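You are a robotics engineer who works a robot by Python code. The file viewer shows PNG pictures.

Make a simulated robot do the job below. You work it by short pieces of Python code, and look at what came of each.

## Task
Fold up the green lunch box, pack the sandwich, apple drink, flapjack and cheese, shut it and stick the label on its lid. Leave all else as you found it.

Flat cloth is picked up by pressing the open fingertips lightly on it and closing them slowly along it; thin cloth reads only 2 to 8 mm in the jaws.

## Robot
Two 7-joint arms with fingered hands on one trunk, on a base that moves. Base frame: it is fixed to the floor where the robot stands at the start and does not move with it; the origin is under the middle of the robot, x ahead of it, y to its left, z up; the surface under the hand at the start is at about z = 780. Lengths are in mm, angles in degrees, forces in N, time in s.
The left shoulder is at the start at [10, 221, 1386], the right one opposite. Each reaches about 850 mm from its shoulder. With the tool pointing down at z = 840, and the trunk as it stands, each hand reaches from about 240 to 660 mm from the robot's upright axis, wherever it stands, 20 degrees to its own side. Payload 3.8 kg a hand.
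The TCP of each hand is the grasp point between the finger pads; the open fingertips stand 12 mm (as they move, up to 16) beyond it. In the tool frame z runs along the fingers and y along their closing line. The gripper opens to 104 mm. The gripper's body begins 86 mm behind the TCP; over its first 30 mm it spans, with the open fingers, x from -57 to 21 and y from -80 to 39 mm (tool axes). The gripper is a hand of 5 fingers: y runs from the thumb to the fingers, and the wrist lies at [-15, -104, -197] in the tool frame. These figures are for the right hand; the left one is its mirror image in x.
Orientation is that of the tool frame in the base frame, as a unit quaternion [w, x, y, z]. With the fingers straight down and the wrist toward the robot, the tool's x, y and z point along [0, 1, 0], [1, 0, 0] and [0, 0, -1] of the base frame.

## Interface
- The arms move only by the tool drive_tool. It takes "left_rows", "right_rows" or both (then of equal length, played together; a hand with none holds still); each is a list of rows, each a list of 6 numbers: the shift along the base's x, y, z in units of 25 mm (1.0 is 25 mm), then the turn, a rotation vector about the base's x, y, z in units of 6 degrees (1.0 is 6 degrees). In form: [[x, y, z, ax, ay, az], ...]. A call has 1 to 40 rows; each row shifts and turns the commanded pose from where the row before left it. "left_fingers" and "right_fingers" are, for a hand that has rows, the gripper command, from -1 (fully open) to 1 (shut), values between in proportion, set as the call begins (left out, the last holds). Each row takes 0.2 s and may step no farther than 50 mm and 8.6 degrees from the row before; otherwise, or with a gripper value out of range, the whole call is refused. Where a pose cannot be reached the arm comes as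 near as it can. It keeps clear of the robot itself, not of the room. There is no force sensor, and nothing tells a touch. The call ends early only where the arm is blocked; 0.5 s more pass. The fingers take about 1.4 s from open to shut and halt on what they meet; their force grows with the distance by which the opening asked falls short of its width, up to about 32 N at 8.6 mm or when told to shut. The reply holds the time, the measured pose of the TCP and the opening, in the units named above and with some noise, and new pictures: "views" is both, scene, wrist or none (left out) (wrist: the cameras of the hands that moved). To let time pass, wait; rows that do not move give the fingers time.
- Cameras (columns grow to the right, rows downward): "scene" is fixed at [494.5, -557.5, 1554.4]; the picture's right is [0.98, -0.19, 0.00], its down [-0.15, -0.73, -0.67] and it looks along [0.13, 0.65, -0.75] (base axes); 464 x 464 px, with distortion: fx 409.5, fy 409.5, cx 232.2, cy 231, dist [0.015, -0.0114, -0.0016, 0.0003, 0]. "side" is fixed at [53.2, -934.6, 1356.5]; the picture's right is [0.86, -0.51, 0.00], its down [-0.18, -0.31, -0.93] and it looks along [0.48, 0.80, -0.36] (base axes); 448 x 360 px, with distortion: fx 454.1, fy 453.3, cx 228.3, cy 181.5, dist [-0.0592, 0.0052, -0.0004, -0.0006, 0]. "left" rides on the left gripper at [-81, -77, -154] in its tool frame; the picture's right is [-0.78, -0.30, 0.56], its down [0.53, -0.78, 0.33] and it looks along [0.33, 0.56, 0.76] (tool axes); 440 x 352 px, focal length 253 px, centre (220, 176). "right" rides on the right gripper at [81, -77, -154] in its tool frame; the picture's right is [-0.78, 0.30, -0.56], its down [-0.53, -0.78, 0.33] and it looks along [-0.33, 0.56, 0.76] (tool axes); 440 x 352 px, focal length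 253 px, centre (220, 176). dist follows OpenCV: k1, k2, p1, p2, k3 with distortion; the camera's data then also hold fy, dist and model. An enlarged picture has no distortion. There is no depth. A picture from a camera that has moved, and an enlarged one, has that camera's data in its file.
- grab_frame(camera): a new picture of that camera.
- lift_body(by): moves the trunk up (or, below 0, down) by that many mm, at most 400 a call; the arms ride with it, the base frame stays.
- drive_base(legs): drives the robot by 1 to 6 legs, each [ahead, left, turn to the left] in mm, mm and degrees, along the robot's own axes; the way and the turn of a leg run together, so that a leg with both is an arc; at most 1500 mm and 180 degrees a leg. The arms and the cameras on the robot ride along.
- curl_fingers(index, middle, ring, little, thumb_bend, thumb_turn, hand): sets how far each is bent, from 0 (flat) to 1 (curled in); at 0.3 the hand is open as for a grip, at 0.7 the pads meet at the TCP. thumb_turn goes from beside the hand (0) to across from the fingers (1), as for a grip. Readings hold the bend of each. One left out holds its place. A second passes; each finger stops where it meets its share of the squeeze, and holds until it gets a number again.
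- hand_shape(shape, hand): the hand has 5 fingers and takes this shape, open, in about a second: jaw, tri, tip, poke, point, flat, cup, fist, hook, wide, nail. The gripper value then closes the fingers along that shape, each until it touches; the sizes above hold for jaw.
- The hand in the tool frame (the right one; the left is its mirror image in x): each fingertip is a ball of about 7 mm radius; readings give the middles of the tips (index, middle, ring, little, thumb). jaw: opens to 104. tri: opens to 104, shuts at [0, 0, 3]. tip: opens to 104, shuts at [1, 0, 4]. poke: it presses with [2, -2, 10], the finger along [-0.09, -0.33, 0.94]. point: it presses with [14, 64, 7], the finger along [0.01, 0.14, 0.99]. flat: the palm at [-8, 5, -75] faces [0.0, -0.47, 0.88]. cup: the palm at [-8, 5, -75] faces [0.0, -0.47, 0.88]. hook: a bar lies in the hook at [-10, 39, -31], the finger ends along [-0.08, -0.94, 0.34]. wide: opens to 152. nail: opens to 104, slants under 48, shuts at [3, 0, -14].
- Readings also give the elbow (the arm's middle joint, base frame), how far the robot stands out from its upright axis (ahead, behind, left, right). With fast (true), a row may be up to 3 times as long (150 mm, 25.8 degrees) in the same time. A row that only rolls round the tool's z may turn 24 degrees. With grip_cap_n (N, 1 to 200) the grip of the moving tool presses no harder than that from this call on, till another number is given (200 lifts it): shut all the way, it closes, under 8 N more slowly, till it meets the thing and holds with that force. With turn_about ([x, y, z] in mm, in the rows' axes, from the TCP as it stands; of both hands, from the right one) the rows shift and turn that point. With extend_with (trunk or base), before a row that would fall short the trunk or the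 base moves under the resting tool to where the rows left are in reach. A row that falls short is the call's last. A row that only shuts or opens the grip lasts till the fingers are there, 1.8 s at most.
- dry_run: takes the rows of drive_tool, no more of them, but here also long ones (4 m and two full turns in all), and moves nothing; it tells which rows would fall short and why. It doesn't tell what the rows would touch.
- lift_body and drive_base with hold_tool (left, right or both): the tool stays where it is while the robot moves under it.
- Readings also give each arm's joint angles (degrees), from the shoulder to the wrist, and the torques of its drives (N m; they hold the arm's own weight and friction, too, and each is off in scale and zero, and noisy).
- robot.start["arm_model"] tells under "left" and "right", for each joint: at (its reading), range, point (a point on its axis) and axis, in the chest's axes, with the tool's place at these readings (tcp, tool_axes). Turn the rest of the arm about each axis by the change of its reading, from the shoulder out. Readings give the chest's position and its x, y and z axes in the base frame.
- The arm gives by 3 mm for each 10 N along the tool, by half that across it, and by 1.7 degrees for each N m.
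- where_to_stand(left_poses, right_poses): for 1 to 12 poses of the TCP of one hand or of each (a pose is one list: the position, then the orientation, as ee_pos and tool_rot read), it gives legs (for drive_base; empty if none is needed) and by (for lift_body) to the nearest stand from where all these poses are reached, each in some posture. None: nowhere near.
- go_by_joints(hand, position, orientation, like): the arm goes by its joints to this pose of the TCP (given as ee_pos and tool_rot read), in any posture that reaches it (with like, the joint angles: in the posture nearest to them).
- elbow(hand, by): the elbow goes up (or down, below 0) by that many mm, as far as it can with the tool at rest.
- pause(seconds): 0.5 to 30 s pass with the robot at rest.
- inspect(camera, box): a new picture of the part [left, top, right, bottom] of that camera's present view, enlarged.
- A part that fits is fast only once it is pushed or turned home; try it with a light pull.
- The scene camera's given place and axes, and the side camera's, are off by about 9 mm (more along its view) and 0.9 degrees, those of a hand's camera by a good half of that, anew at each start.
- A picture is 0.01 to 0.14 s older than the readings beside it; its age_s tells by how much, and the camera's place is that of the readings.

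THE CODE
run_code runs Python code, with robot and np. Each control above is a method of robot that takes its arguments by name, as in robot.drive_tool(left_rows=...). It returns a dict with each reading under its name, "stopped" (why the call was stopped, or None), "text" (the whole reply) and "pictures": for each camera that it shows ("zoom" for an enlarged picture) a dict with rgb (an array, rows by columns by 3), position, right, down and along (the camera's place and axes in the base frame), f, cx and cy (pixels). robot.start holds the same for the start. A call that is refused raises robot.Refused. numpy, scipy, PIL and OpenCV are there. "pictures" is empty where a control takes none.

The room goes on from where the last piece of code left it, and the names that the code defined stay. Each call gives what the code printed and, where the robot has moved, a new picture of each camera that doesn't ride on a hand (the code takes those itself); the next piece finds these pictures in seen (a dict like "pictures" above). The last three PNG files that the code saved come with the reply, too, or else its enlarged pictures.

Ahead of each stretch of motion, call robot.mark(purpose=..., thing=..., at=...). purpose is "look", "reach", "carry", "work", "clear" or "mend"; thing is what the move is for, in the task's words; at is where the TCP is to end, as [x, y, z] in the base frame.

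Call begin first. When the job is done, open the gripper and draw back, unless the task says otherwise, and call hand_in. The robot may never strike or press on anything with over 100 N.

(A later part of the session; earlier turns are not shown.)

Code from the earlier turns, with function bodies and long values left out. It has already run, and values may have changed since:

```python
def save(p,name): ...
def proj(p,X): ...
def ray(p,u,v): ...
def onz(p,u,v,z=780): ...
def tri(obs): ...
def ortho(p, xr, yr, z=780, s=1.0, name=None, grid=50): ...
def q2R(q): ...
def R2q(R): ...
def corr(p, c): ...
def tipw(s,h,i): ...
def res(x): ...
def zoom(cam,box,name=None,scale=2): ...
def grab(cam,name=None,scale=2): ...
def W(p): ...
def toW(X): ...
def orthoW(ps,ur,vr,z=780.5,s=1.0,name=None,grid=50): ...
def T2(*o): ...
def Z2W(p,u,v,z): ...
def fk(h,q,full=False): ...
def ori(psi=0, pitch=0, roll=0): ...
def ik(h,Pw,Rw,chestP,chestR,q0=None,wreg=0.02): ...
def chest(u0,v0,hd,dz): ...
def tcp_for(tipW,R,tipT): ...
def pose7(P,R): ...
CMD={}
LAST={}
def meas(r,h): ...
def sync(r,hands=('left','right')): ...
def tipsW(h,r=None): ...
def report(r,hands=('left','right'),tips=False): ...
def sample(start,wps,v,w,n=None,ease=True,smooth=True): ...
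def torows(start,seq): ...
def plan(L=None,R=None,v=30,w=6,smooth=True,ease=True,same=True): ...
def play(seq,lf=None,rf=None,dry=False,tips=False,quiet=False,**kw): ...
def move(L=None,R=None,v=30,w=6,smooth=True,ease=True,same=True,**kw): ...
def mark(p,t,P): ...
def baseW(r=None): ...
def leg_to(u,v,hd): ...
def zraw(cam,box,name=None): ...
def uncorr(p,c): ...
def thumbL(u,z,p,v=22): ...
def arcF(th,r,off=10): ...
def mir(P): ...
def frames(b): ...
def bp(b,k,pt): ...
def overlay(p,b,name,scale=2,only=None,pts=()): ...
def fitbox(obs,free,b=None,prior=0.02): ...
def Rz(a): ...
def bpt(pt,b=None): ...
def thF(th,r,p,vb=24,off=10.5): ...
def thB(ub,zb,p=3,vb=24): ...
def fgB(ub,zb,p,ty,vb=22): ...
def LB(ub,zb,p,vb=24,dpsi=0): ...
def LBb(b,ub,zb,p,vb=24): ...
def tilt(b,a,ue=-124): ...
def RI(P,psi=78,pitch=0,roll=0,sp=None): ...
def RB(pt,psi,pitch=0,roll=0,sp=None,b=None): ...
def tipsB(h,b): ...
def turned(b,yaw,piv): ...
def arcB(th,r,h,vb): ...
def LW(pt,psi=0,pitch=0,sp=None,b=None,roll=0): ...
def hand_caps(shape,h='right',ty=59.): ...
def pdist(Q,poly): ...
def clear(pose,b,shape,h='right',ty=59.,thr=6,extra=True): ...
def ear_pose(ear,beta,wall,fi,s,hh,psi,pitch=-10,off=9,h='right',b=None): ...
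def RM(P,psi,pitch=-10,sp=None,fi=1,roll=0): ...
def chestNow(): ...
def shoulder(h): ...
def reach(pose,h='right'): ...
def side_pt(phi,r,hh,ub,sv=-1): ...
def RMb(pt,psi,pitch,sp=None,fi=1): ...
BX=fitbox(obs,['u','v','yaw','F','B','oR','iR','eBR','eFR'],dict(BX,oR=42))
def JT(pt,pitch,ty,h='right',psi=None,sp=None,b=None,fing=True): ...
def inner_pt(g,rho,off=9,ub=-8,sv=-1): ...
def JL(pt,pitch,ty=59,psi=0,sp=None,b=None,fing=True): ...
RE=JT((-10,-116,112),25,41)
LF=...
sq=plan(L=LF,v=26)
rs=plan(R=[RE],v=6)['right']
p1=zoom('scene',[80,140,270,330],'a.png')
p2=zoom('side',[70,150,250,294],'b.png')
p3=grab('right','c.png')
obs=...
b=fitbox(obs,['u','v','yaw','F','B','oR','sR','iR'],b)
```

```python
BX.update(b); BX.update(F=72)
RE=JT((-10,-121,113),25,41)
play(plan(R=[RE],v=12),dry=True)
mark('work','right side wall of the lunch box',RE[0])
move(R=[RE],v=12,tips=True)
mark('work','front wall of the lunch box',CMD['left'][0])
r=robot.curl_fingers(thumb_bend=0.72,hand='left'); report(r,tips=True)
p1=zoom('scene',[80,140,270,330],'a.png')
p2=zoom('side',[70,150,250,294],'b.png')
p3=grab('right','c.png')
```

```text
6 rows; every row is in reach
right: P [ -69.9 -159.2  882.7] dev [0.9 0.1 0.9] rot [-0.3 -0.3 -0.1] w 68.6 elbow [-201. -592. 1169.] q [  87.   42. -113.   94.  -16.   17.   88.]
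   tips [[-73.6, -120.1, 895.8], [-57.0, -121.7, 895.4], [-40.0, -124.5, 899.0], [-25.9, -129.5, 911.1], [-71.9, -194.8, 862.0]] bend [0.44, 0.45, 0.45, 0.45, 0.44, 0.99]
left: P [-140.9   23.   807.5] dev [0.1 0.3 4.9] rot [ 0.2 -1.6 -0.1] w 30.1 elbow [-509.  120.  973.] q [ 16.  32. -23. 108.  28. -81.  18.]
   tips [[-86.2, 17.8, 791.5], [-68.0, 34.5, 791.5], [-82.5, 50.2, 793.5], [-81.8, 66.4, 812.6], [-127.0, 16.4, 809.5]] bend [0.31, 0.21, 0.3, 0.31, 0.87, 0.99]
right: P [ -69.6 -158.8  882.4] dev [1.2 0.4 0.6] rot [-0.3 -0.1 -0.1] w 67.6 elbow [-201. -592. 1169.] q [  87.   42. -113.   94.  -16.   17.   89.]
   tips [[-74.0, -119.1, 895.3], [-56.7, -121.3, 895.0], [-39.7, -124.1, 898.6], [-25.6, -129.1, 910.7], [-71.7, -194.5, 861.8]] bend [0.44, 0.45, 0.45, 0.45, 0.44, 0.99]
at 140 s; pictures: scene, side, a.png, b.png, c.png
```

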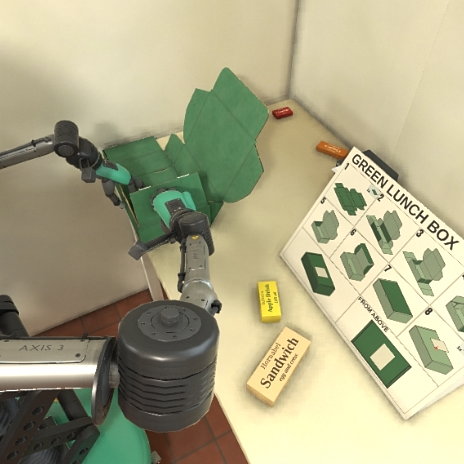

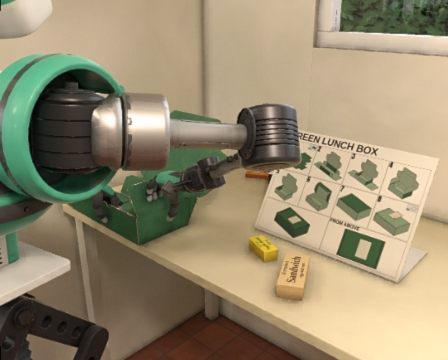

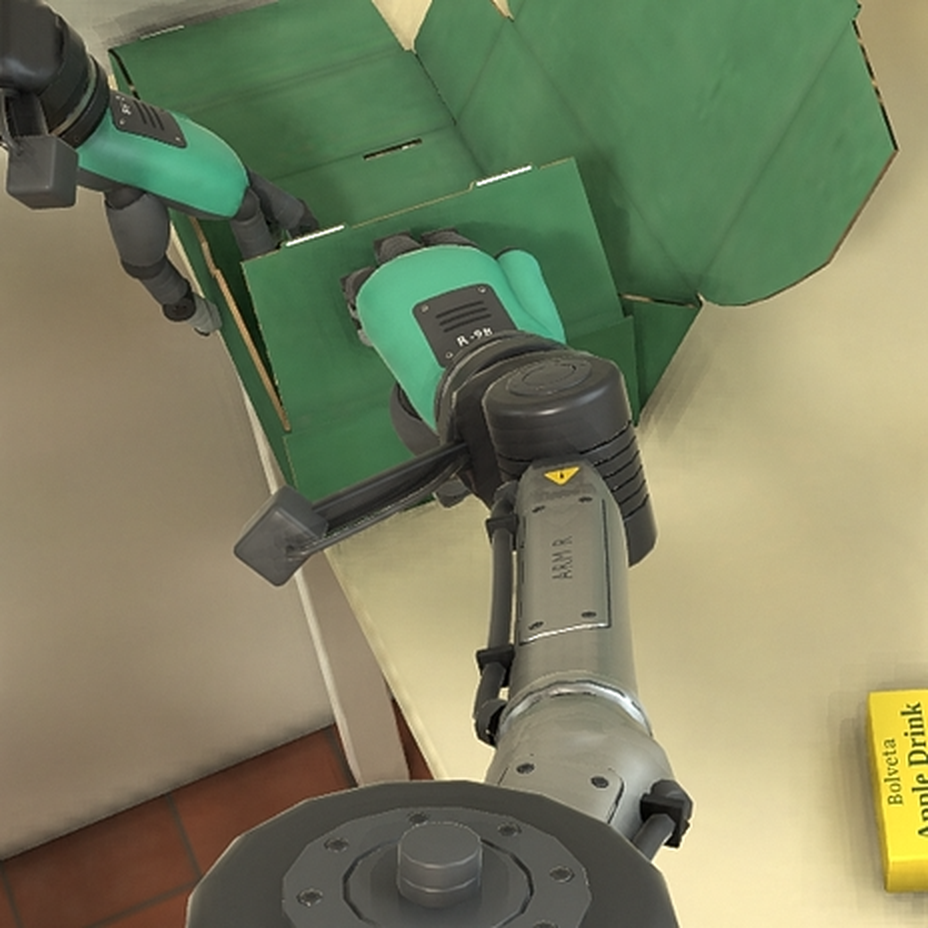

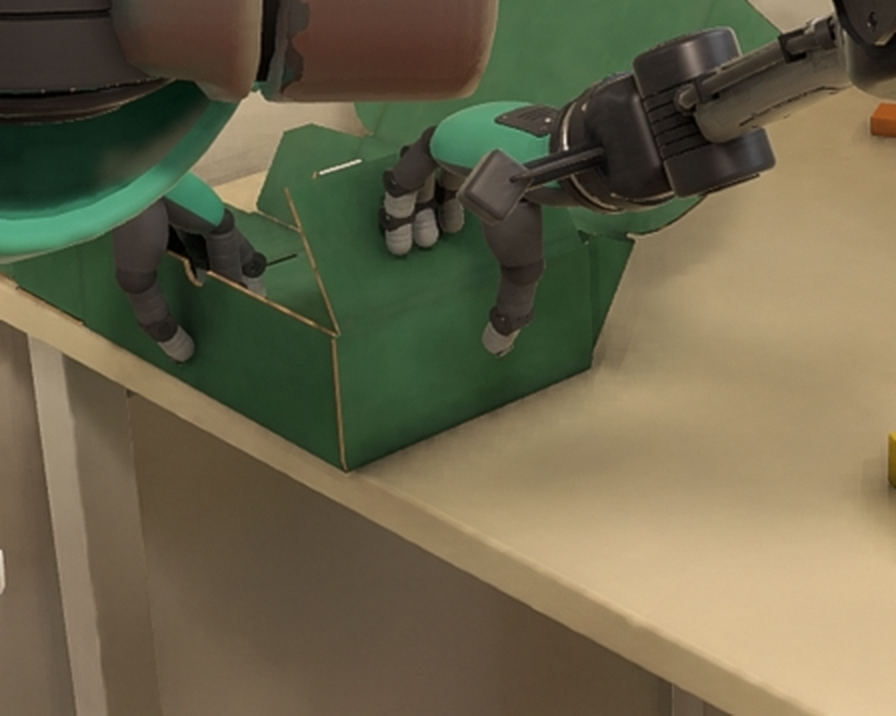

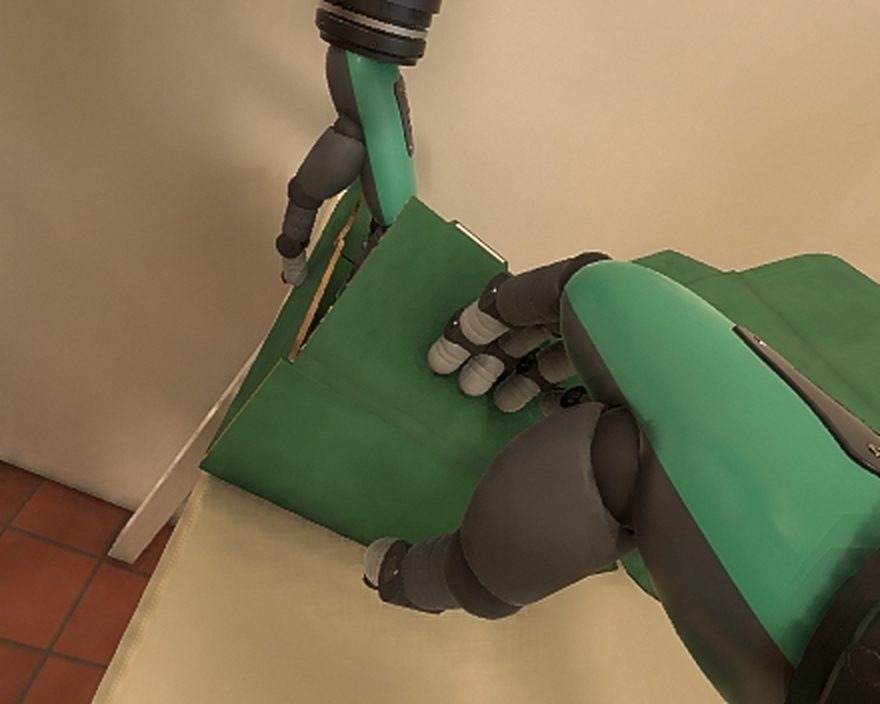

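```python
b=dict(BX,F=90,B=61,oR=90,sR=10,iR=25,u=-30)
obs=[(p1,'iR',(-81,-294,-3),243,264),(p1,'iR',(81,-294,-3),573,158),(p1,'oR',(-87,-211,-3),285,436),(p1,'oR',(87,-211,-3),634,318),(p1,'oR',(87,-134,-3),640,422),(p1,'B',(166,-131,-1),701,305),
(p1,'floor',(28,127,0),364,157),(p1,'floor',(63,127,0),421,141),(p1,'F',(-165,-131,-1.5),287,430),
(p2,'iR',(-81,-294,-3),288,189),(p2,'oR',(-87,-211,-3),337,337),(p2,'oR',(-87,-134,-3),346,471),(p2,'oR',(87,-134,-3),591,368),(p2,'B',(163,-131,-3),633,240),(p2,'eBL',(147,212,0),285,130),
(p3,'iR',(-81,-294,-3),414,198),(p3,'oR',(-87,-211,-3),279,359),(p3,'oR',(-87,-134,-3),200,467),(p3,'F',(-165,-131,-1.5),292,358)]
b=fitbox(obs,['u','v','yaw','F','B','oR','sR','iR'],b)
overlay(p1,b,'a.png'); overlay(p2,b,'b.png'); overlay(p3,b,'c.png')
print(tipsB('left',b),tipsB('right',b))
```

```text
{'u': -33.2, 'v': 2.3, 'yaw': -2.3, 'F': 92.0, 'B': 60.2, 'oR': 90.8, 'sR': -1.5, 'iR': 34.3} res [-0.1 -0.   1.5  0.2  0.7  0.2 -1.2 -0.1 -0.2  1.3  0.3 -2.   0.8 -1.4  0.6 -2.2  0.8 -0.3 -0.6 -0.3 -1.2  1.3  0.   0.2  0.5 -0.5  0.5  2.3 -1.3 -0.7 -1.4
 -1.1  0.8  1.3 -0.9  1.  -1.3  0.5]
[[-53.6  13.4   8.5]
 [-36.   30.8   8.5]
 [-51.2  45.8  10.5]
 [-51.2  62.1  29.6]
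 [-94.3  10.4  26.5]] [[ -35.9 -123.   112.3]
 [ -18.5 -124.5  112. ]
 [  -1.4 -126.6  115.6]
 [  12.9 -131.   127.7]
 [ -30.5 -198.2   78.8]]
at 140 s; pictures: a.png, b.png, c.png
```

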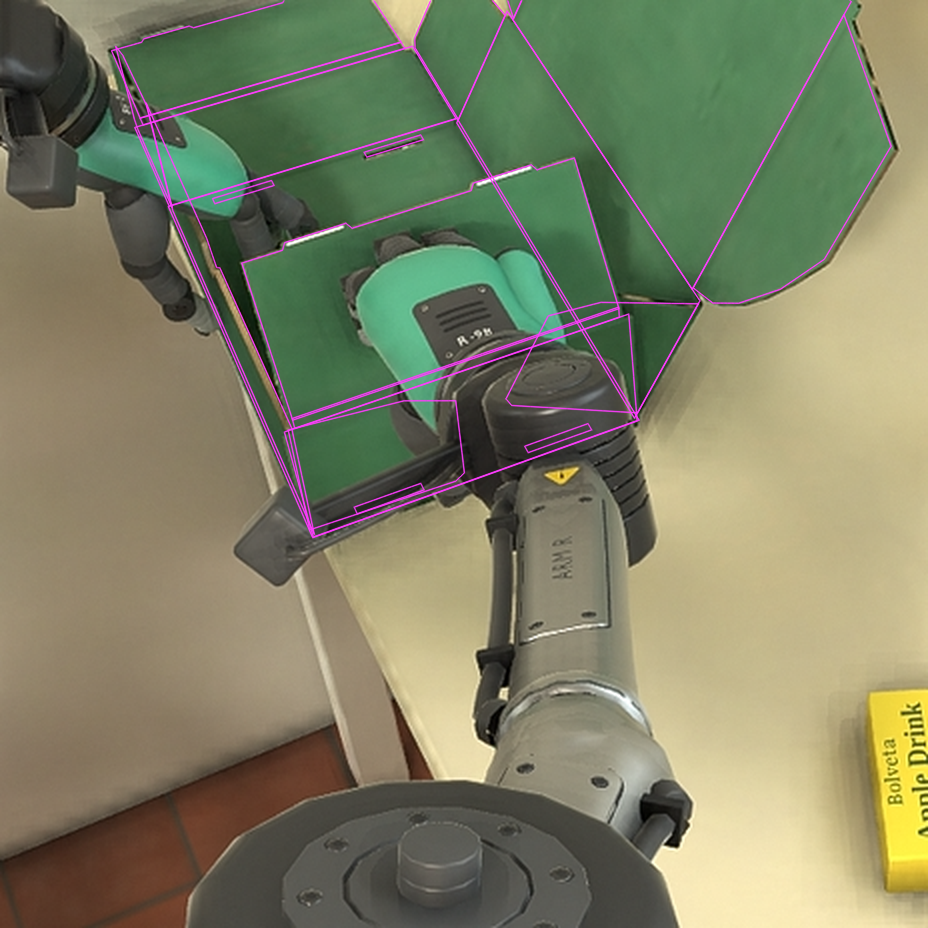

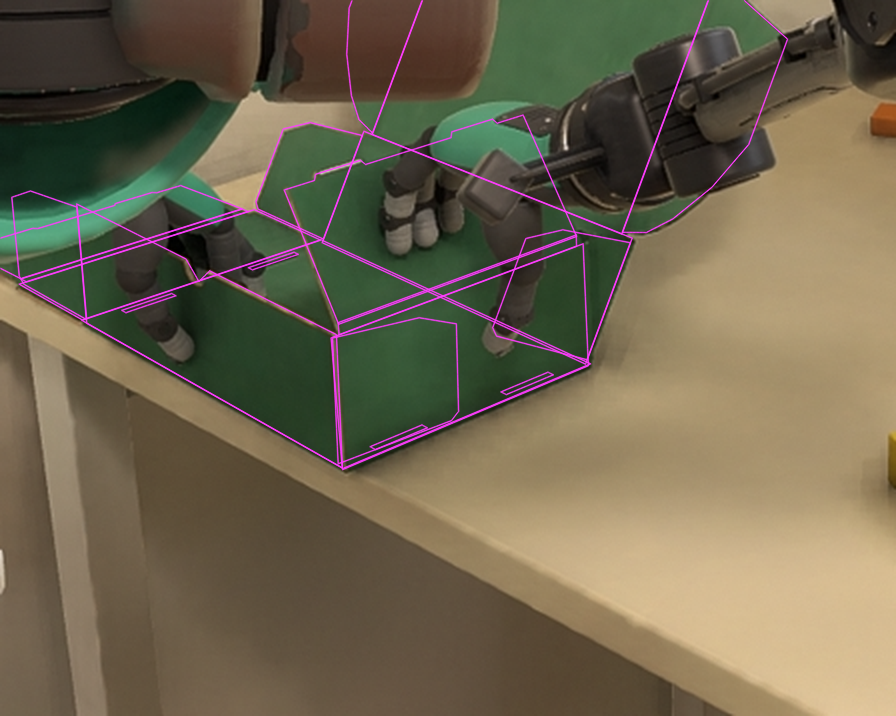

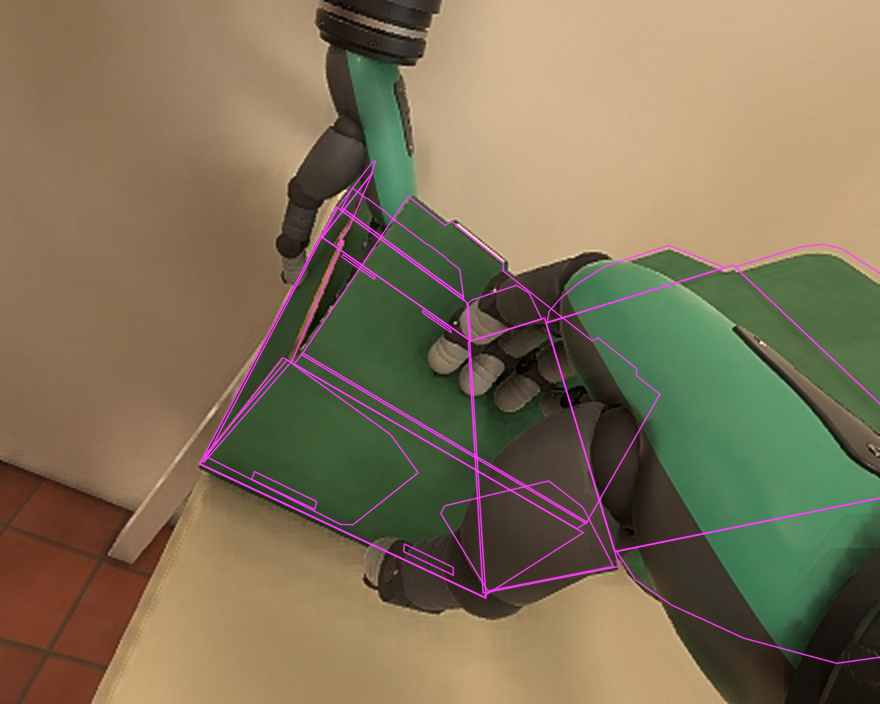

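```python
BX.update(b); BX.update(eFR=90,eBR=95)
RP=[JT((-14,-110,109),25,41),JT((-10,-98,101),25,41),JT((-8,-94,95),25,41)]
for s in RP: print(np.round(s[0]),clear(s,BX,'jaw','right',41))
play(plan(R=RP,v=8),dry=True)
mark('work','right inner wall of the lunch box',RP[-1][0])
move(R=RP,v=8,tips=True)
p1=zoom('scene',[80,140,270,330],'a.png')
p2=zoom('side',[70,150,250,294],'b.png')
p3=grab('right','c.png')
```

```text
[ -53. -146.  878.] i/iR:-7.5 m/iR:-7.5 r/iR:-7.5 l/iR:3.7
[ -49. -134.  870.] i/iR:-9.0 m/iR:-9.0 r/iR:-9.0 l/iR:-7.5
[ -47. -130.  864.] i/iR:-9.0 m/iR:-9.0 r/iR:-9.0 l/iR:-8.2
8 rows; every row is in reach
right: P [ -45.9 -131.2  868.1] dev [ 0.6 -1.1  4.3] rot [ 0.4 -0.4 -0. ] w 67.0 elbow [-191. -557. 1150.] q [  83.   35. -110.   83.  -15.   21.   86.]
   tips [[-50.9, -91.7, 881.5], [-33.7, -94.7, 882.3], [-16.6, -96.3, 884.9], [-2.5, -101.2, 897.0], [-47.4, -166.6, 847.0]] bend [0.44, 0.46, 0.45, 0.45, 0.44, 0.99]
at 143 s; pictures: scene, side, a.png, b.png, c.png
```

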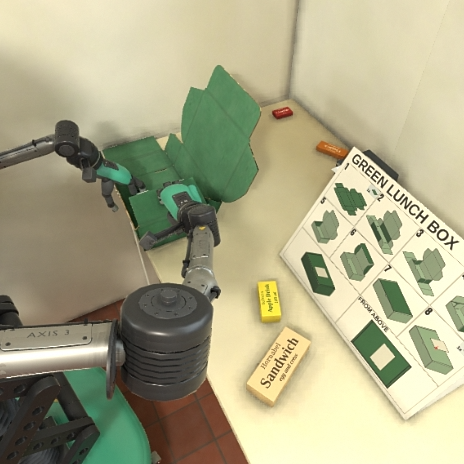

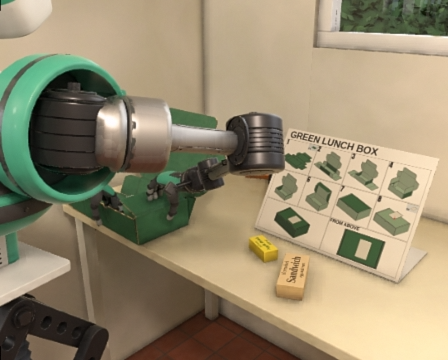

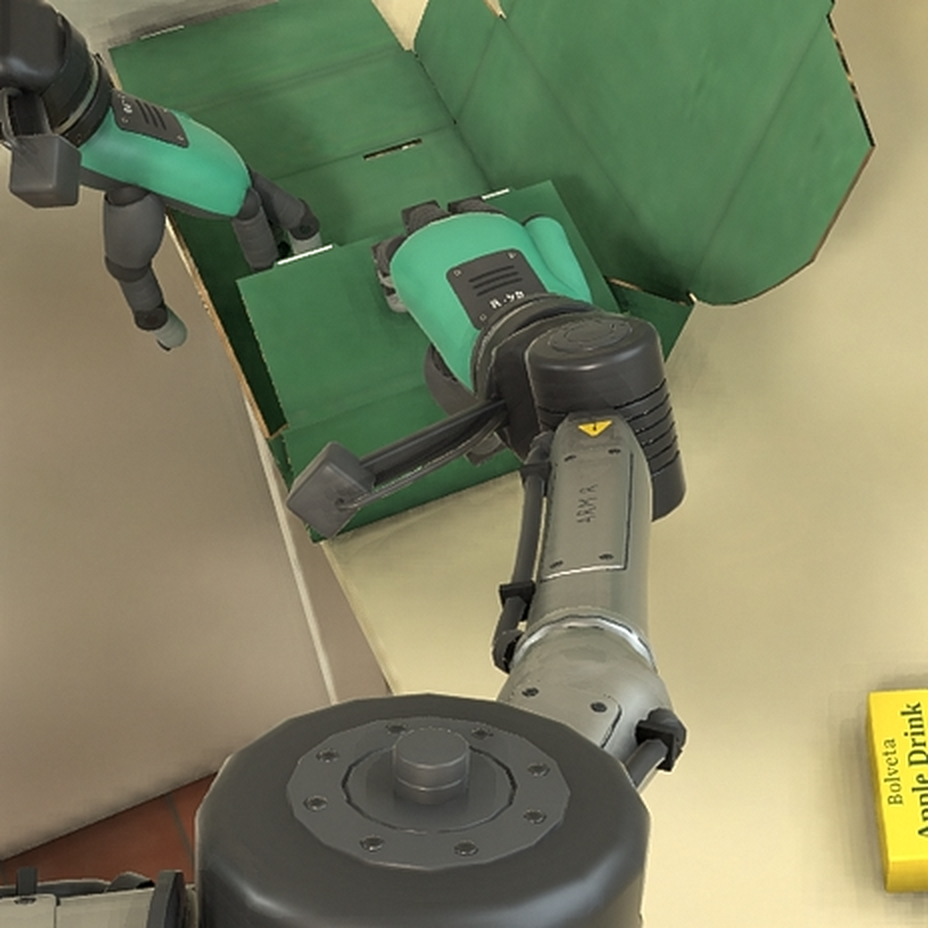

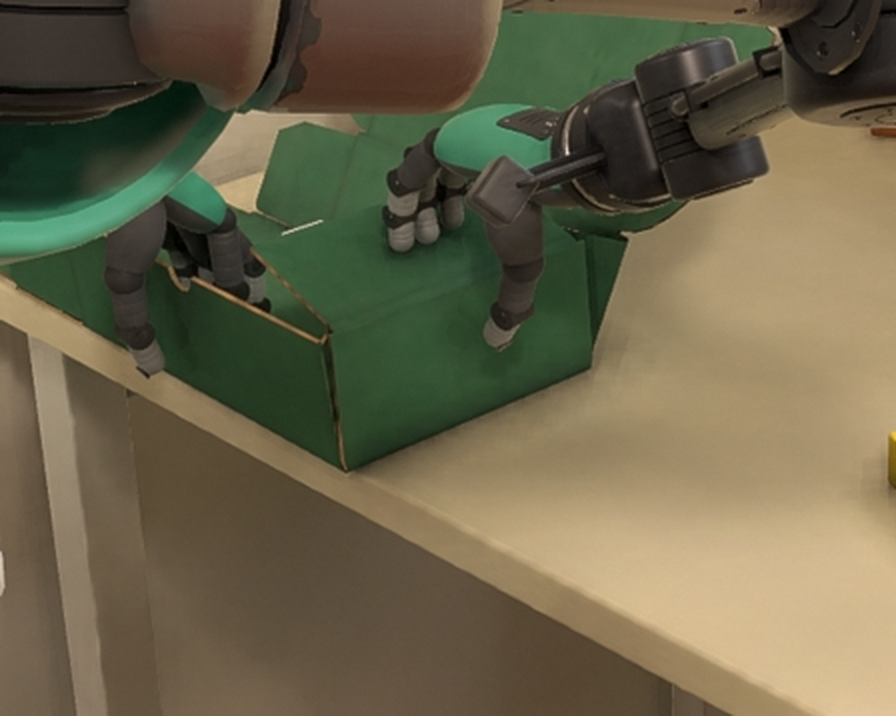

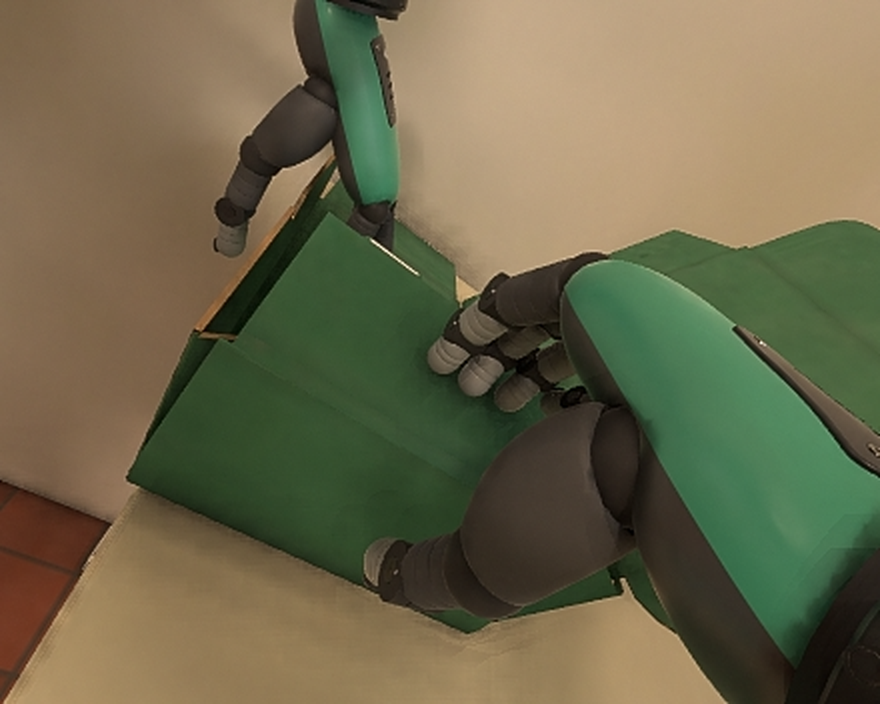

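```python
report(LAST,tips=True)
b=dict(BX,F=84,B=65,oR=92,sR=30,iR=35)
obs=[(p1,'iR',(-81,-294,-3),237,280),(p1,'iR',(81,-294,-3),552,182),(p1,'oR',(-87,-211,-3),281,436),(p1,'oR',(-87,-134,-3),313,543),(p1,'B',(166,-131,-1),695,303),
(p1,'floor',(28,127,0),364,157),(p1,'floor',(63,127,0),421,141),(p1,'F',(-165,-131,-1.5),268,438),
(p2,'oR',(-87,-211,-3),332,336),(p2,'oR',(-87,-134,-3),346,471),(p2,'oR',(87,-134,-3),591,368),(p2,'B',(163,-131,-3),628,238),(p2,'eBL',(147,212,0),278,130),(p2,'F',(-165,-131,-1.5),323,341),
(p3,'iR',(-81,-294,-3),327,212),(p3,'oR',(-87,-211,-3),217,340),(p3,'oR',(-87,-134,-3),127,481),(p3,'oR',(87,-134,-3),468,633),(p3,'F',(-165,-131,-1.5),198,332)]
b=fitbox(obs,['u','v','yaw','F','B','oR','sR','iR'],b)
overlay(p1,b,'a.png'); overlay(p2,b,'b.png')
print(tipsB('left',b),tipsB('right',b))
p4=grab('left','c.png')
```

```text
left: P [-140.2   24.   808. ] dev [0.9 1.3 5.4] rot [ 0.2 -1.6  0.2] w 47.3 elbow [-507.  122.  971.] q [ 16.  32. -23. 108.  28. -81.  18.]
   tips [[-85.4, 19.1, 792.0], [-68.4, 37.3, 791.2], [-81.9, 51.4, 794.0], [-81.3, 67.7, 813.1], [-145.3, 16.9, 807.0]] bend [0.31, 0.21, 0.3, 0.32, 0.73, 0.98]
right: P [ -45.9 -131.2  868.1] dev [ 0.6 -1.1  4.3] rot [ 0.4 -0.4 -0. ] w 67.0 elbow [-191. -557. 1150.] q [  83.   35. -110.   83.  -15.   21.   86.]
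   tips [[-50.9, -91.7, 881.5], [-33.7, -94.7, 882.3], [-16.6, -96.3, 884.9], [-2.5, -101.2, 897.0], [-47.4, -166.6, 847.0]] bend [0.44, 0.46, 0.45, 0.45, 0.44, 0.99]
{'u': -34.0, 'v': 1.8, 'yaw': -2.2, 'F': 85.7, 'B': 63.4, 'oR': 93.3, 'sR': 27.5, 'iR': 44.8} res [-0.2  0.9 -0.4 -0.5  1.3 -1.4  0.8 -0.2 -0.7 -0.9 -0.  -0.8 -0.3 -1.7  1.1 -0.4 -0.6  1.2 -0.   0.6  0.3 -0.3  0.4  2.8 -0.  -1.  -1.2  0.3 -0.5 -0.6 -0.2
  0.9 -1.6 -0.2  1.1  1.1  0.1 -0.2]
[[ -52.1   15.3    9. ]
 [ -35.8   34.1    8.2]
 [ -49.7   47.8   11. ]
 [ -49.8   64.    30.1]
 [-111.8   10.8   24. ]] [[ -13.3  -94.1   98.5]
 [   4.   -96.5   99.3]
 [  21.1  -97.3  101.9]
 [  35.4 -101.8  114. ]
 [  -7.  -168.8   64. ]]
at 143 s; pictures: a.png, b.png, c.png
```

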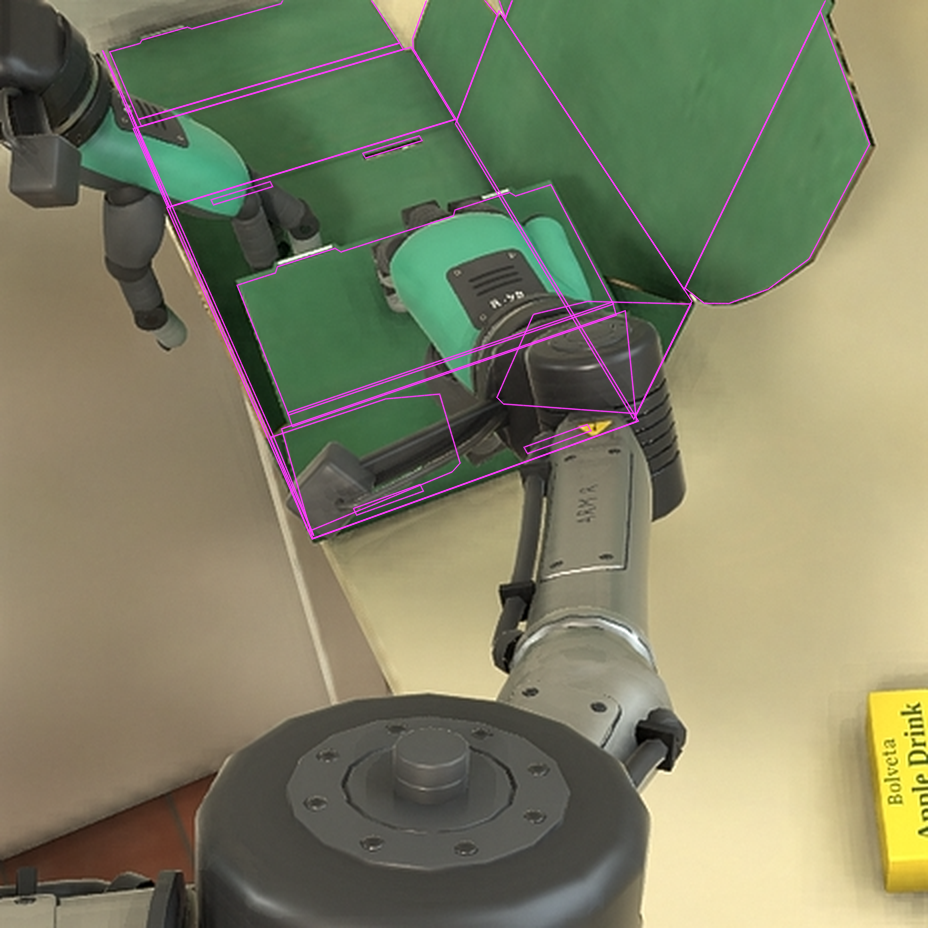

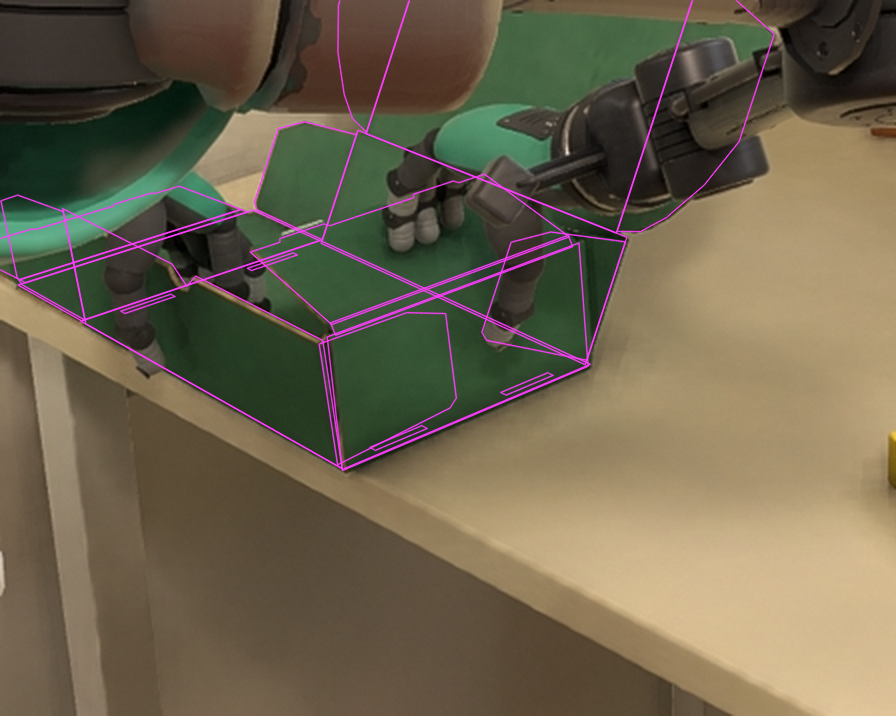

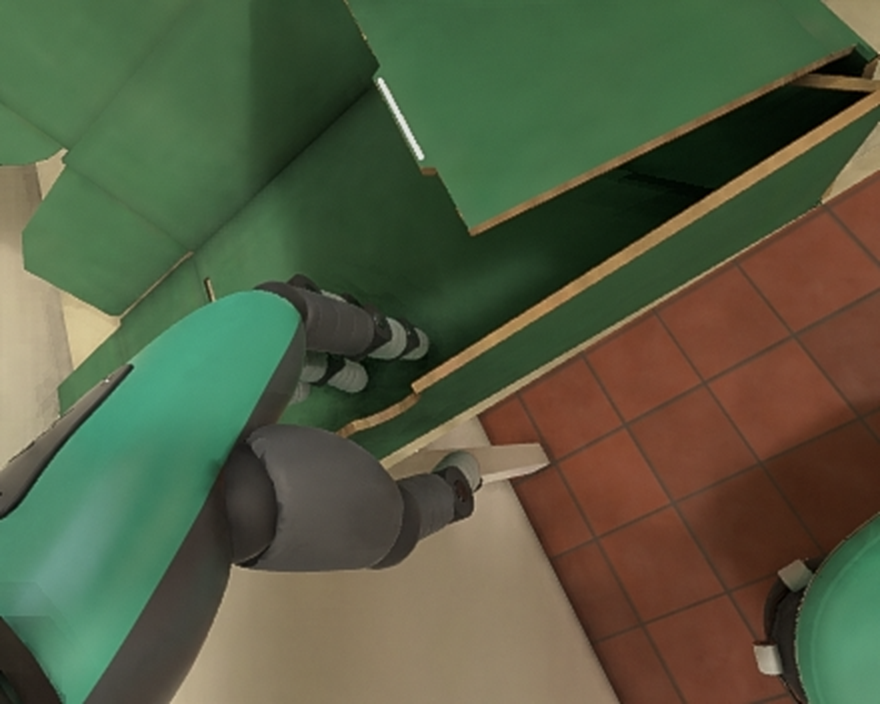

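```python
BX.update(b); BX.update(eFR=93,eBR=112)
LH=[JL((-24,20,50),-13),JL((-10,20,130),-8),JL((90,10,270),0),JL((200,-5,318),5),JL((254,-10,305),5),JL((254,-10,256),5,sp=22)]
LP=[JL((205,-10,262),2,sp=18),JL((135,-10,274),-4,sp=18),JL((66,-10,272),-10,sp=14)]
sq=plan(L=LH,v=36)
for i,s in enumerate(sq['left']): print(i,np.round(s[0]),round(reach(s,'left')),clear(s,BX,'jaw','left',thr=12))
for s,B_,l_ in zip(LP,(68,82,90),(1,4,10)):
    print(np.round(s[0]),round(reach(s,'left')),clear(s,dict(BX,B=B_,lid=l_),'jaw','left'))
RE=JT((-9,-98.5,94.5),25,41)
sq=plan(L=LH+LP,v=36); rs=plan(R=[RE],v=2)['right']; sq['right']=rs+[rs[-1]]*(len(sq['left'])-len(rs))
r=play(sq,dry=True)
print(RE[0]-CMD['right'][0], clear(RE,dict(BX,B=90,lid=14,oR=90),'jaw','right',41,thr=15))
```

```text
0 [-131.   24.  816.] 383 i/floor:7.2 i/table:10.2 m/floor:7.2 m/table:10.2 r/floor:11.1
1 [-116.   25.  842.] 386 
2 [-109.   25.  876.] 377 
3 [-104.   25.  912.] 367 
4 [-94.  24. 944.] 365 
5 [-78.  22. 976.] 374 
6 [ -56.   19. 1007.] 390 
7 [ -31.   15. 1034.] 409 
8 [  -5.   11. 1055.] 430 
9 [  24.    6. 1073.] 454 
10 [  57.   -0. 1089.] 482 
11 [  91.   -6. 1098.] 510 
12 [ 130.  -12. 1097.] 543 
13 [ 160.  -16. 1087.] 571 
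14 [ 160.  -16. 1070.] 568 
15 [ 160.  -16. 1050.] 566 
16 [ 160.  -16. 1037.] 564 
[ 111.  -14. 1046.] 530 i/T:-5.9 m/T:-5.9 r/T:-5.2 l/T:-4.7
[  42.  -11. 1065.] 492 
[ -26.   -9. 1069.] 456 i/T:3.8 m/T:3.8 r/T:5.1
29 rows; every row is in reach
[-1.7 -5.  -0.5] i/iR:-6.6 m/iR:-6.6 r/iR:-2.6 l/dR:9.4 l/iR:13.2 palm/dR:14.5
at 143 s; pictures: scene, side
```

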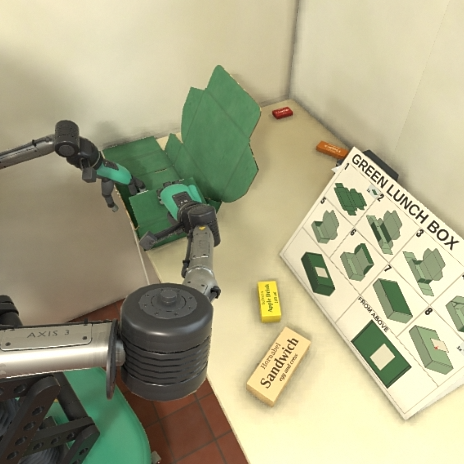

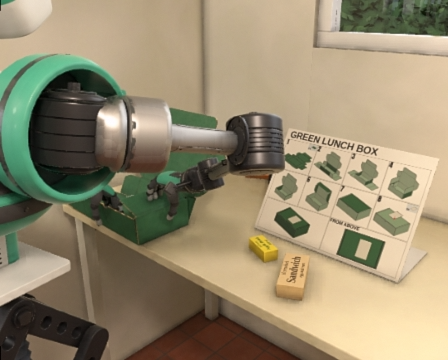

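```python
sq=plan(L=LH[:-1],v=36); rs=plan(R=[RE],v=2)['right']; sq['right']=rs+[rs[-1]]*(len(sq['left'])-len(rs))
mark('reach','lid of the lunch box',LH[-1][0])
play(sq,lf=-1,tips=True)
p1=zoom('scene',[90,50,290,270],'a.png')
p2=zoom('side',[70,150,250,294],'b.png')
p3=grab('right','c.png')
overlay(p1,BX,'a.png');overlay(p3,BX,'c.png')
```

```text
left: P [ 159.5  -15.4 1084.8] dev [-0.9  0.3 -1.5] rot [0.1 0.2 0. ] w 99.4 elbow [-269.   34. 1169.] q [ 81.   4. -33.  43.  32. -71.   6.]
   tips [[217.3, -24.3, 1085.8], [218.8, -6.9, 1085.8], [219.9, 9.2, 1089.2], [215.8, 25.7, 1108.1], [101.7, -12.1, 1077.3]] bend [0.3, 0.3, 0.3, 0.3, 0.33, 0.97]
right: P [ -45.7 -132.8  865.8] dev [2.5 2.3 2.5] rot [ 0.5 -0.4 -0.4] w 67.1 elbow [-192. -563. 1150.] q [  83.   35. -109.   84.  -15.   21.   86.]
   tips [[-49.7, -94.3, 879.7], [-33.3, -96.0, 878.8], [-16.3, -98.0, 882.6], [-2.1, -103.1, 894.7], [-47.4, -168.3, 844.7]] bend [0.44, 0.45, 0.45, 0.45, 0.43, 0.99]
at 147 s; pictures: scene, side, b.png, a.png, c.png
```

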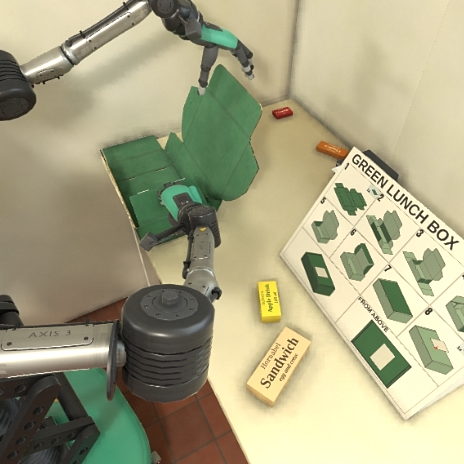

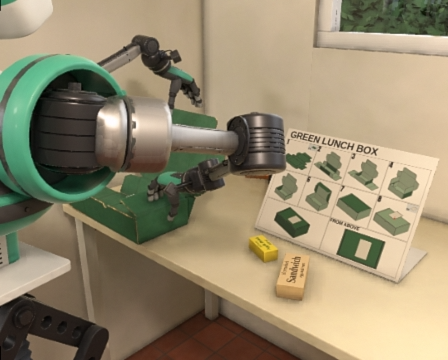

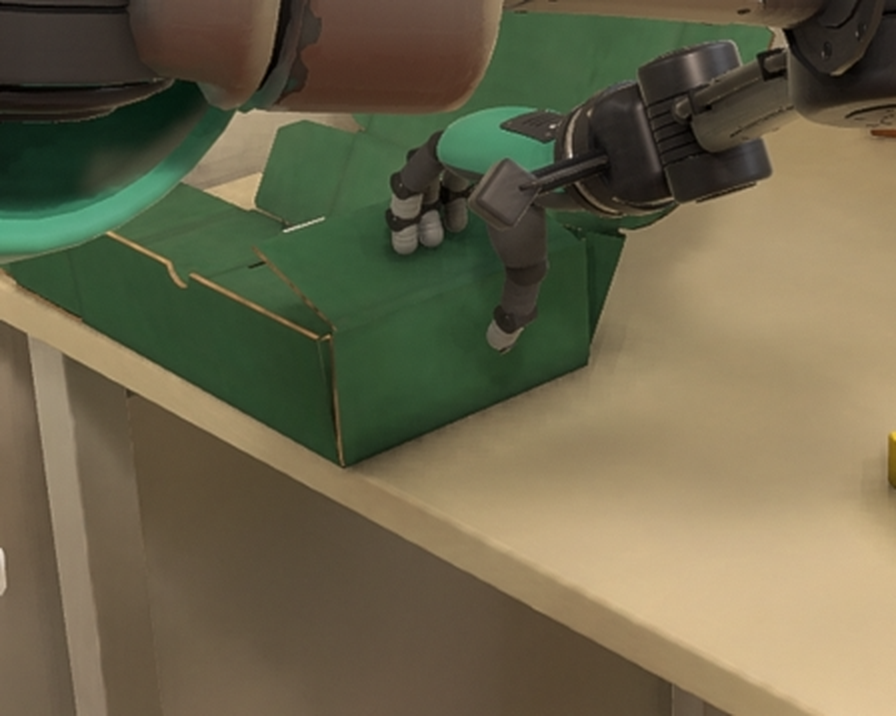

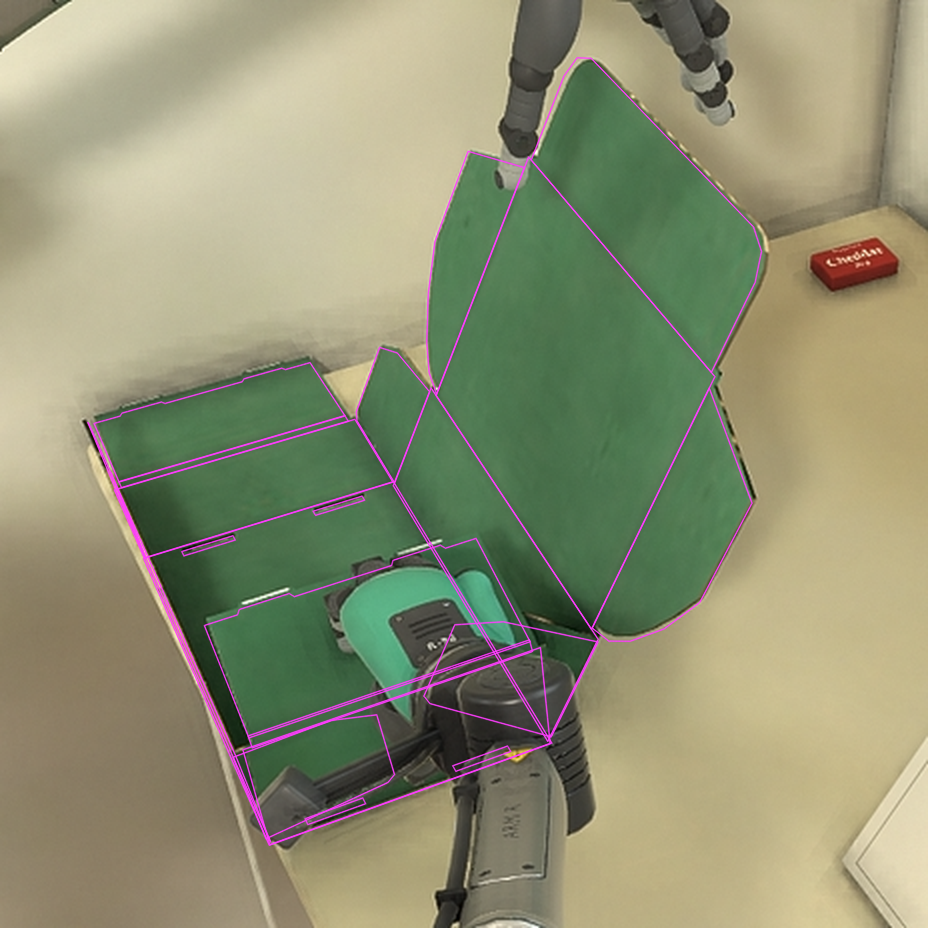

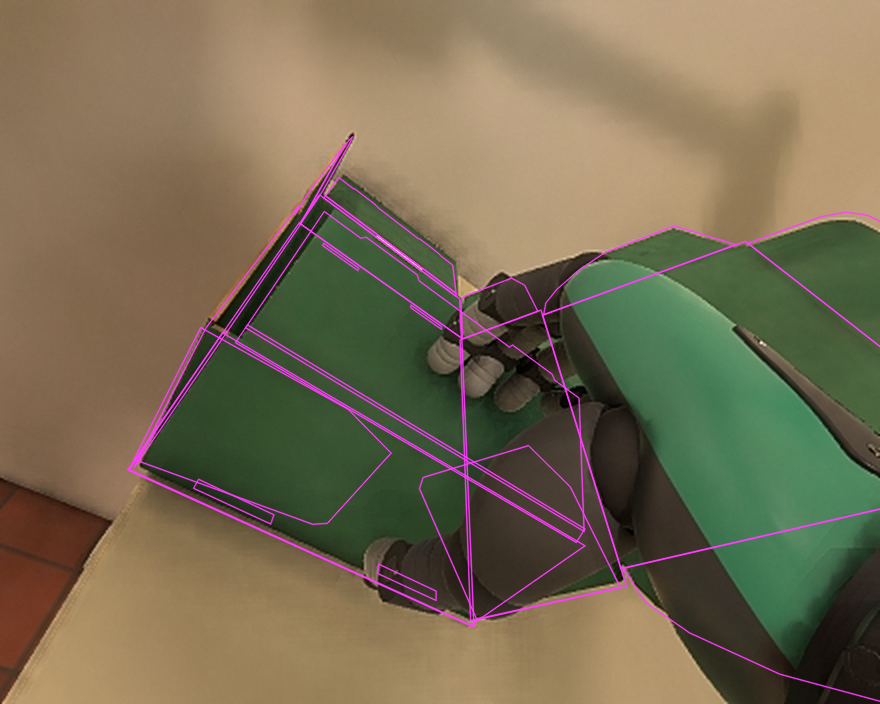

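```python
mark('work','back wall of the lunch box',LP[-1][0])
move(L=[LH[-1]]+LP,v=22,tips=True)
p1=zoom('scene',[70,50,290,290],'a.png')
p2=zoom('side',[70,90,270,270],'b.png')
p3=grab('right','c.png')
```

```text
left: P [ -26.8   -7.8 1067.1] dev [-1.   0.7 -1.6] rot [-0.1  0.2 -0.1] w 99.4 elbow [-337.  108. 1077.] q [  60.   22.  -29.   94.   39. -106.   19.]
   tips [[30.8, -16.9, 1052.8], [30.7, 0.6, 1052.8], [32.7, 16.6, 1055.8], [33.7, 33.0, 1075.2], [-84.6, -4.4, 1074.8]] bend [0.3, 0.3, 0.3, 0.3, 0.33, 0.97]
at 150 s; pictures: scene, side, a.png, b.png, c.png
```

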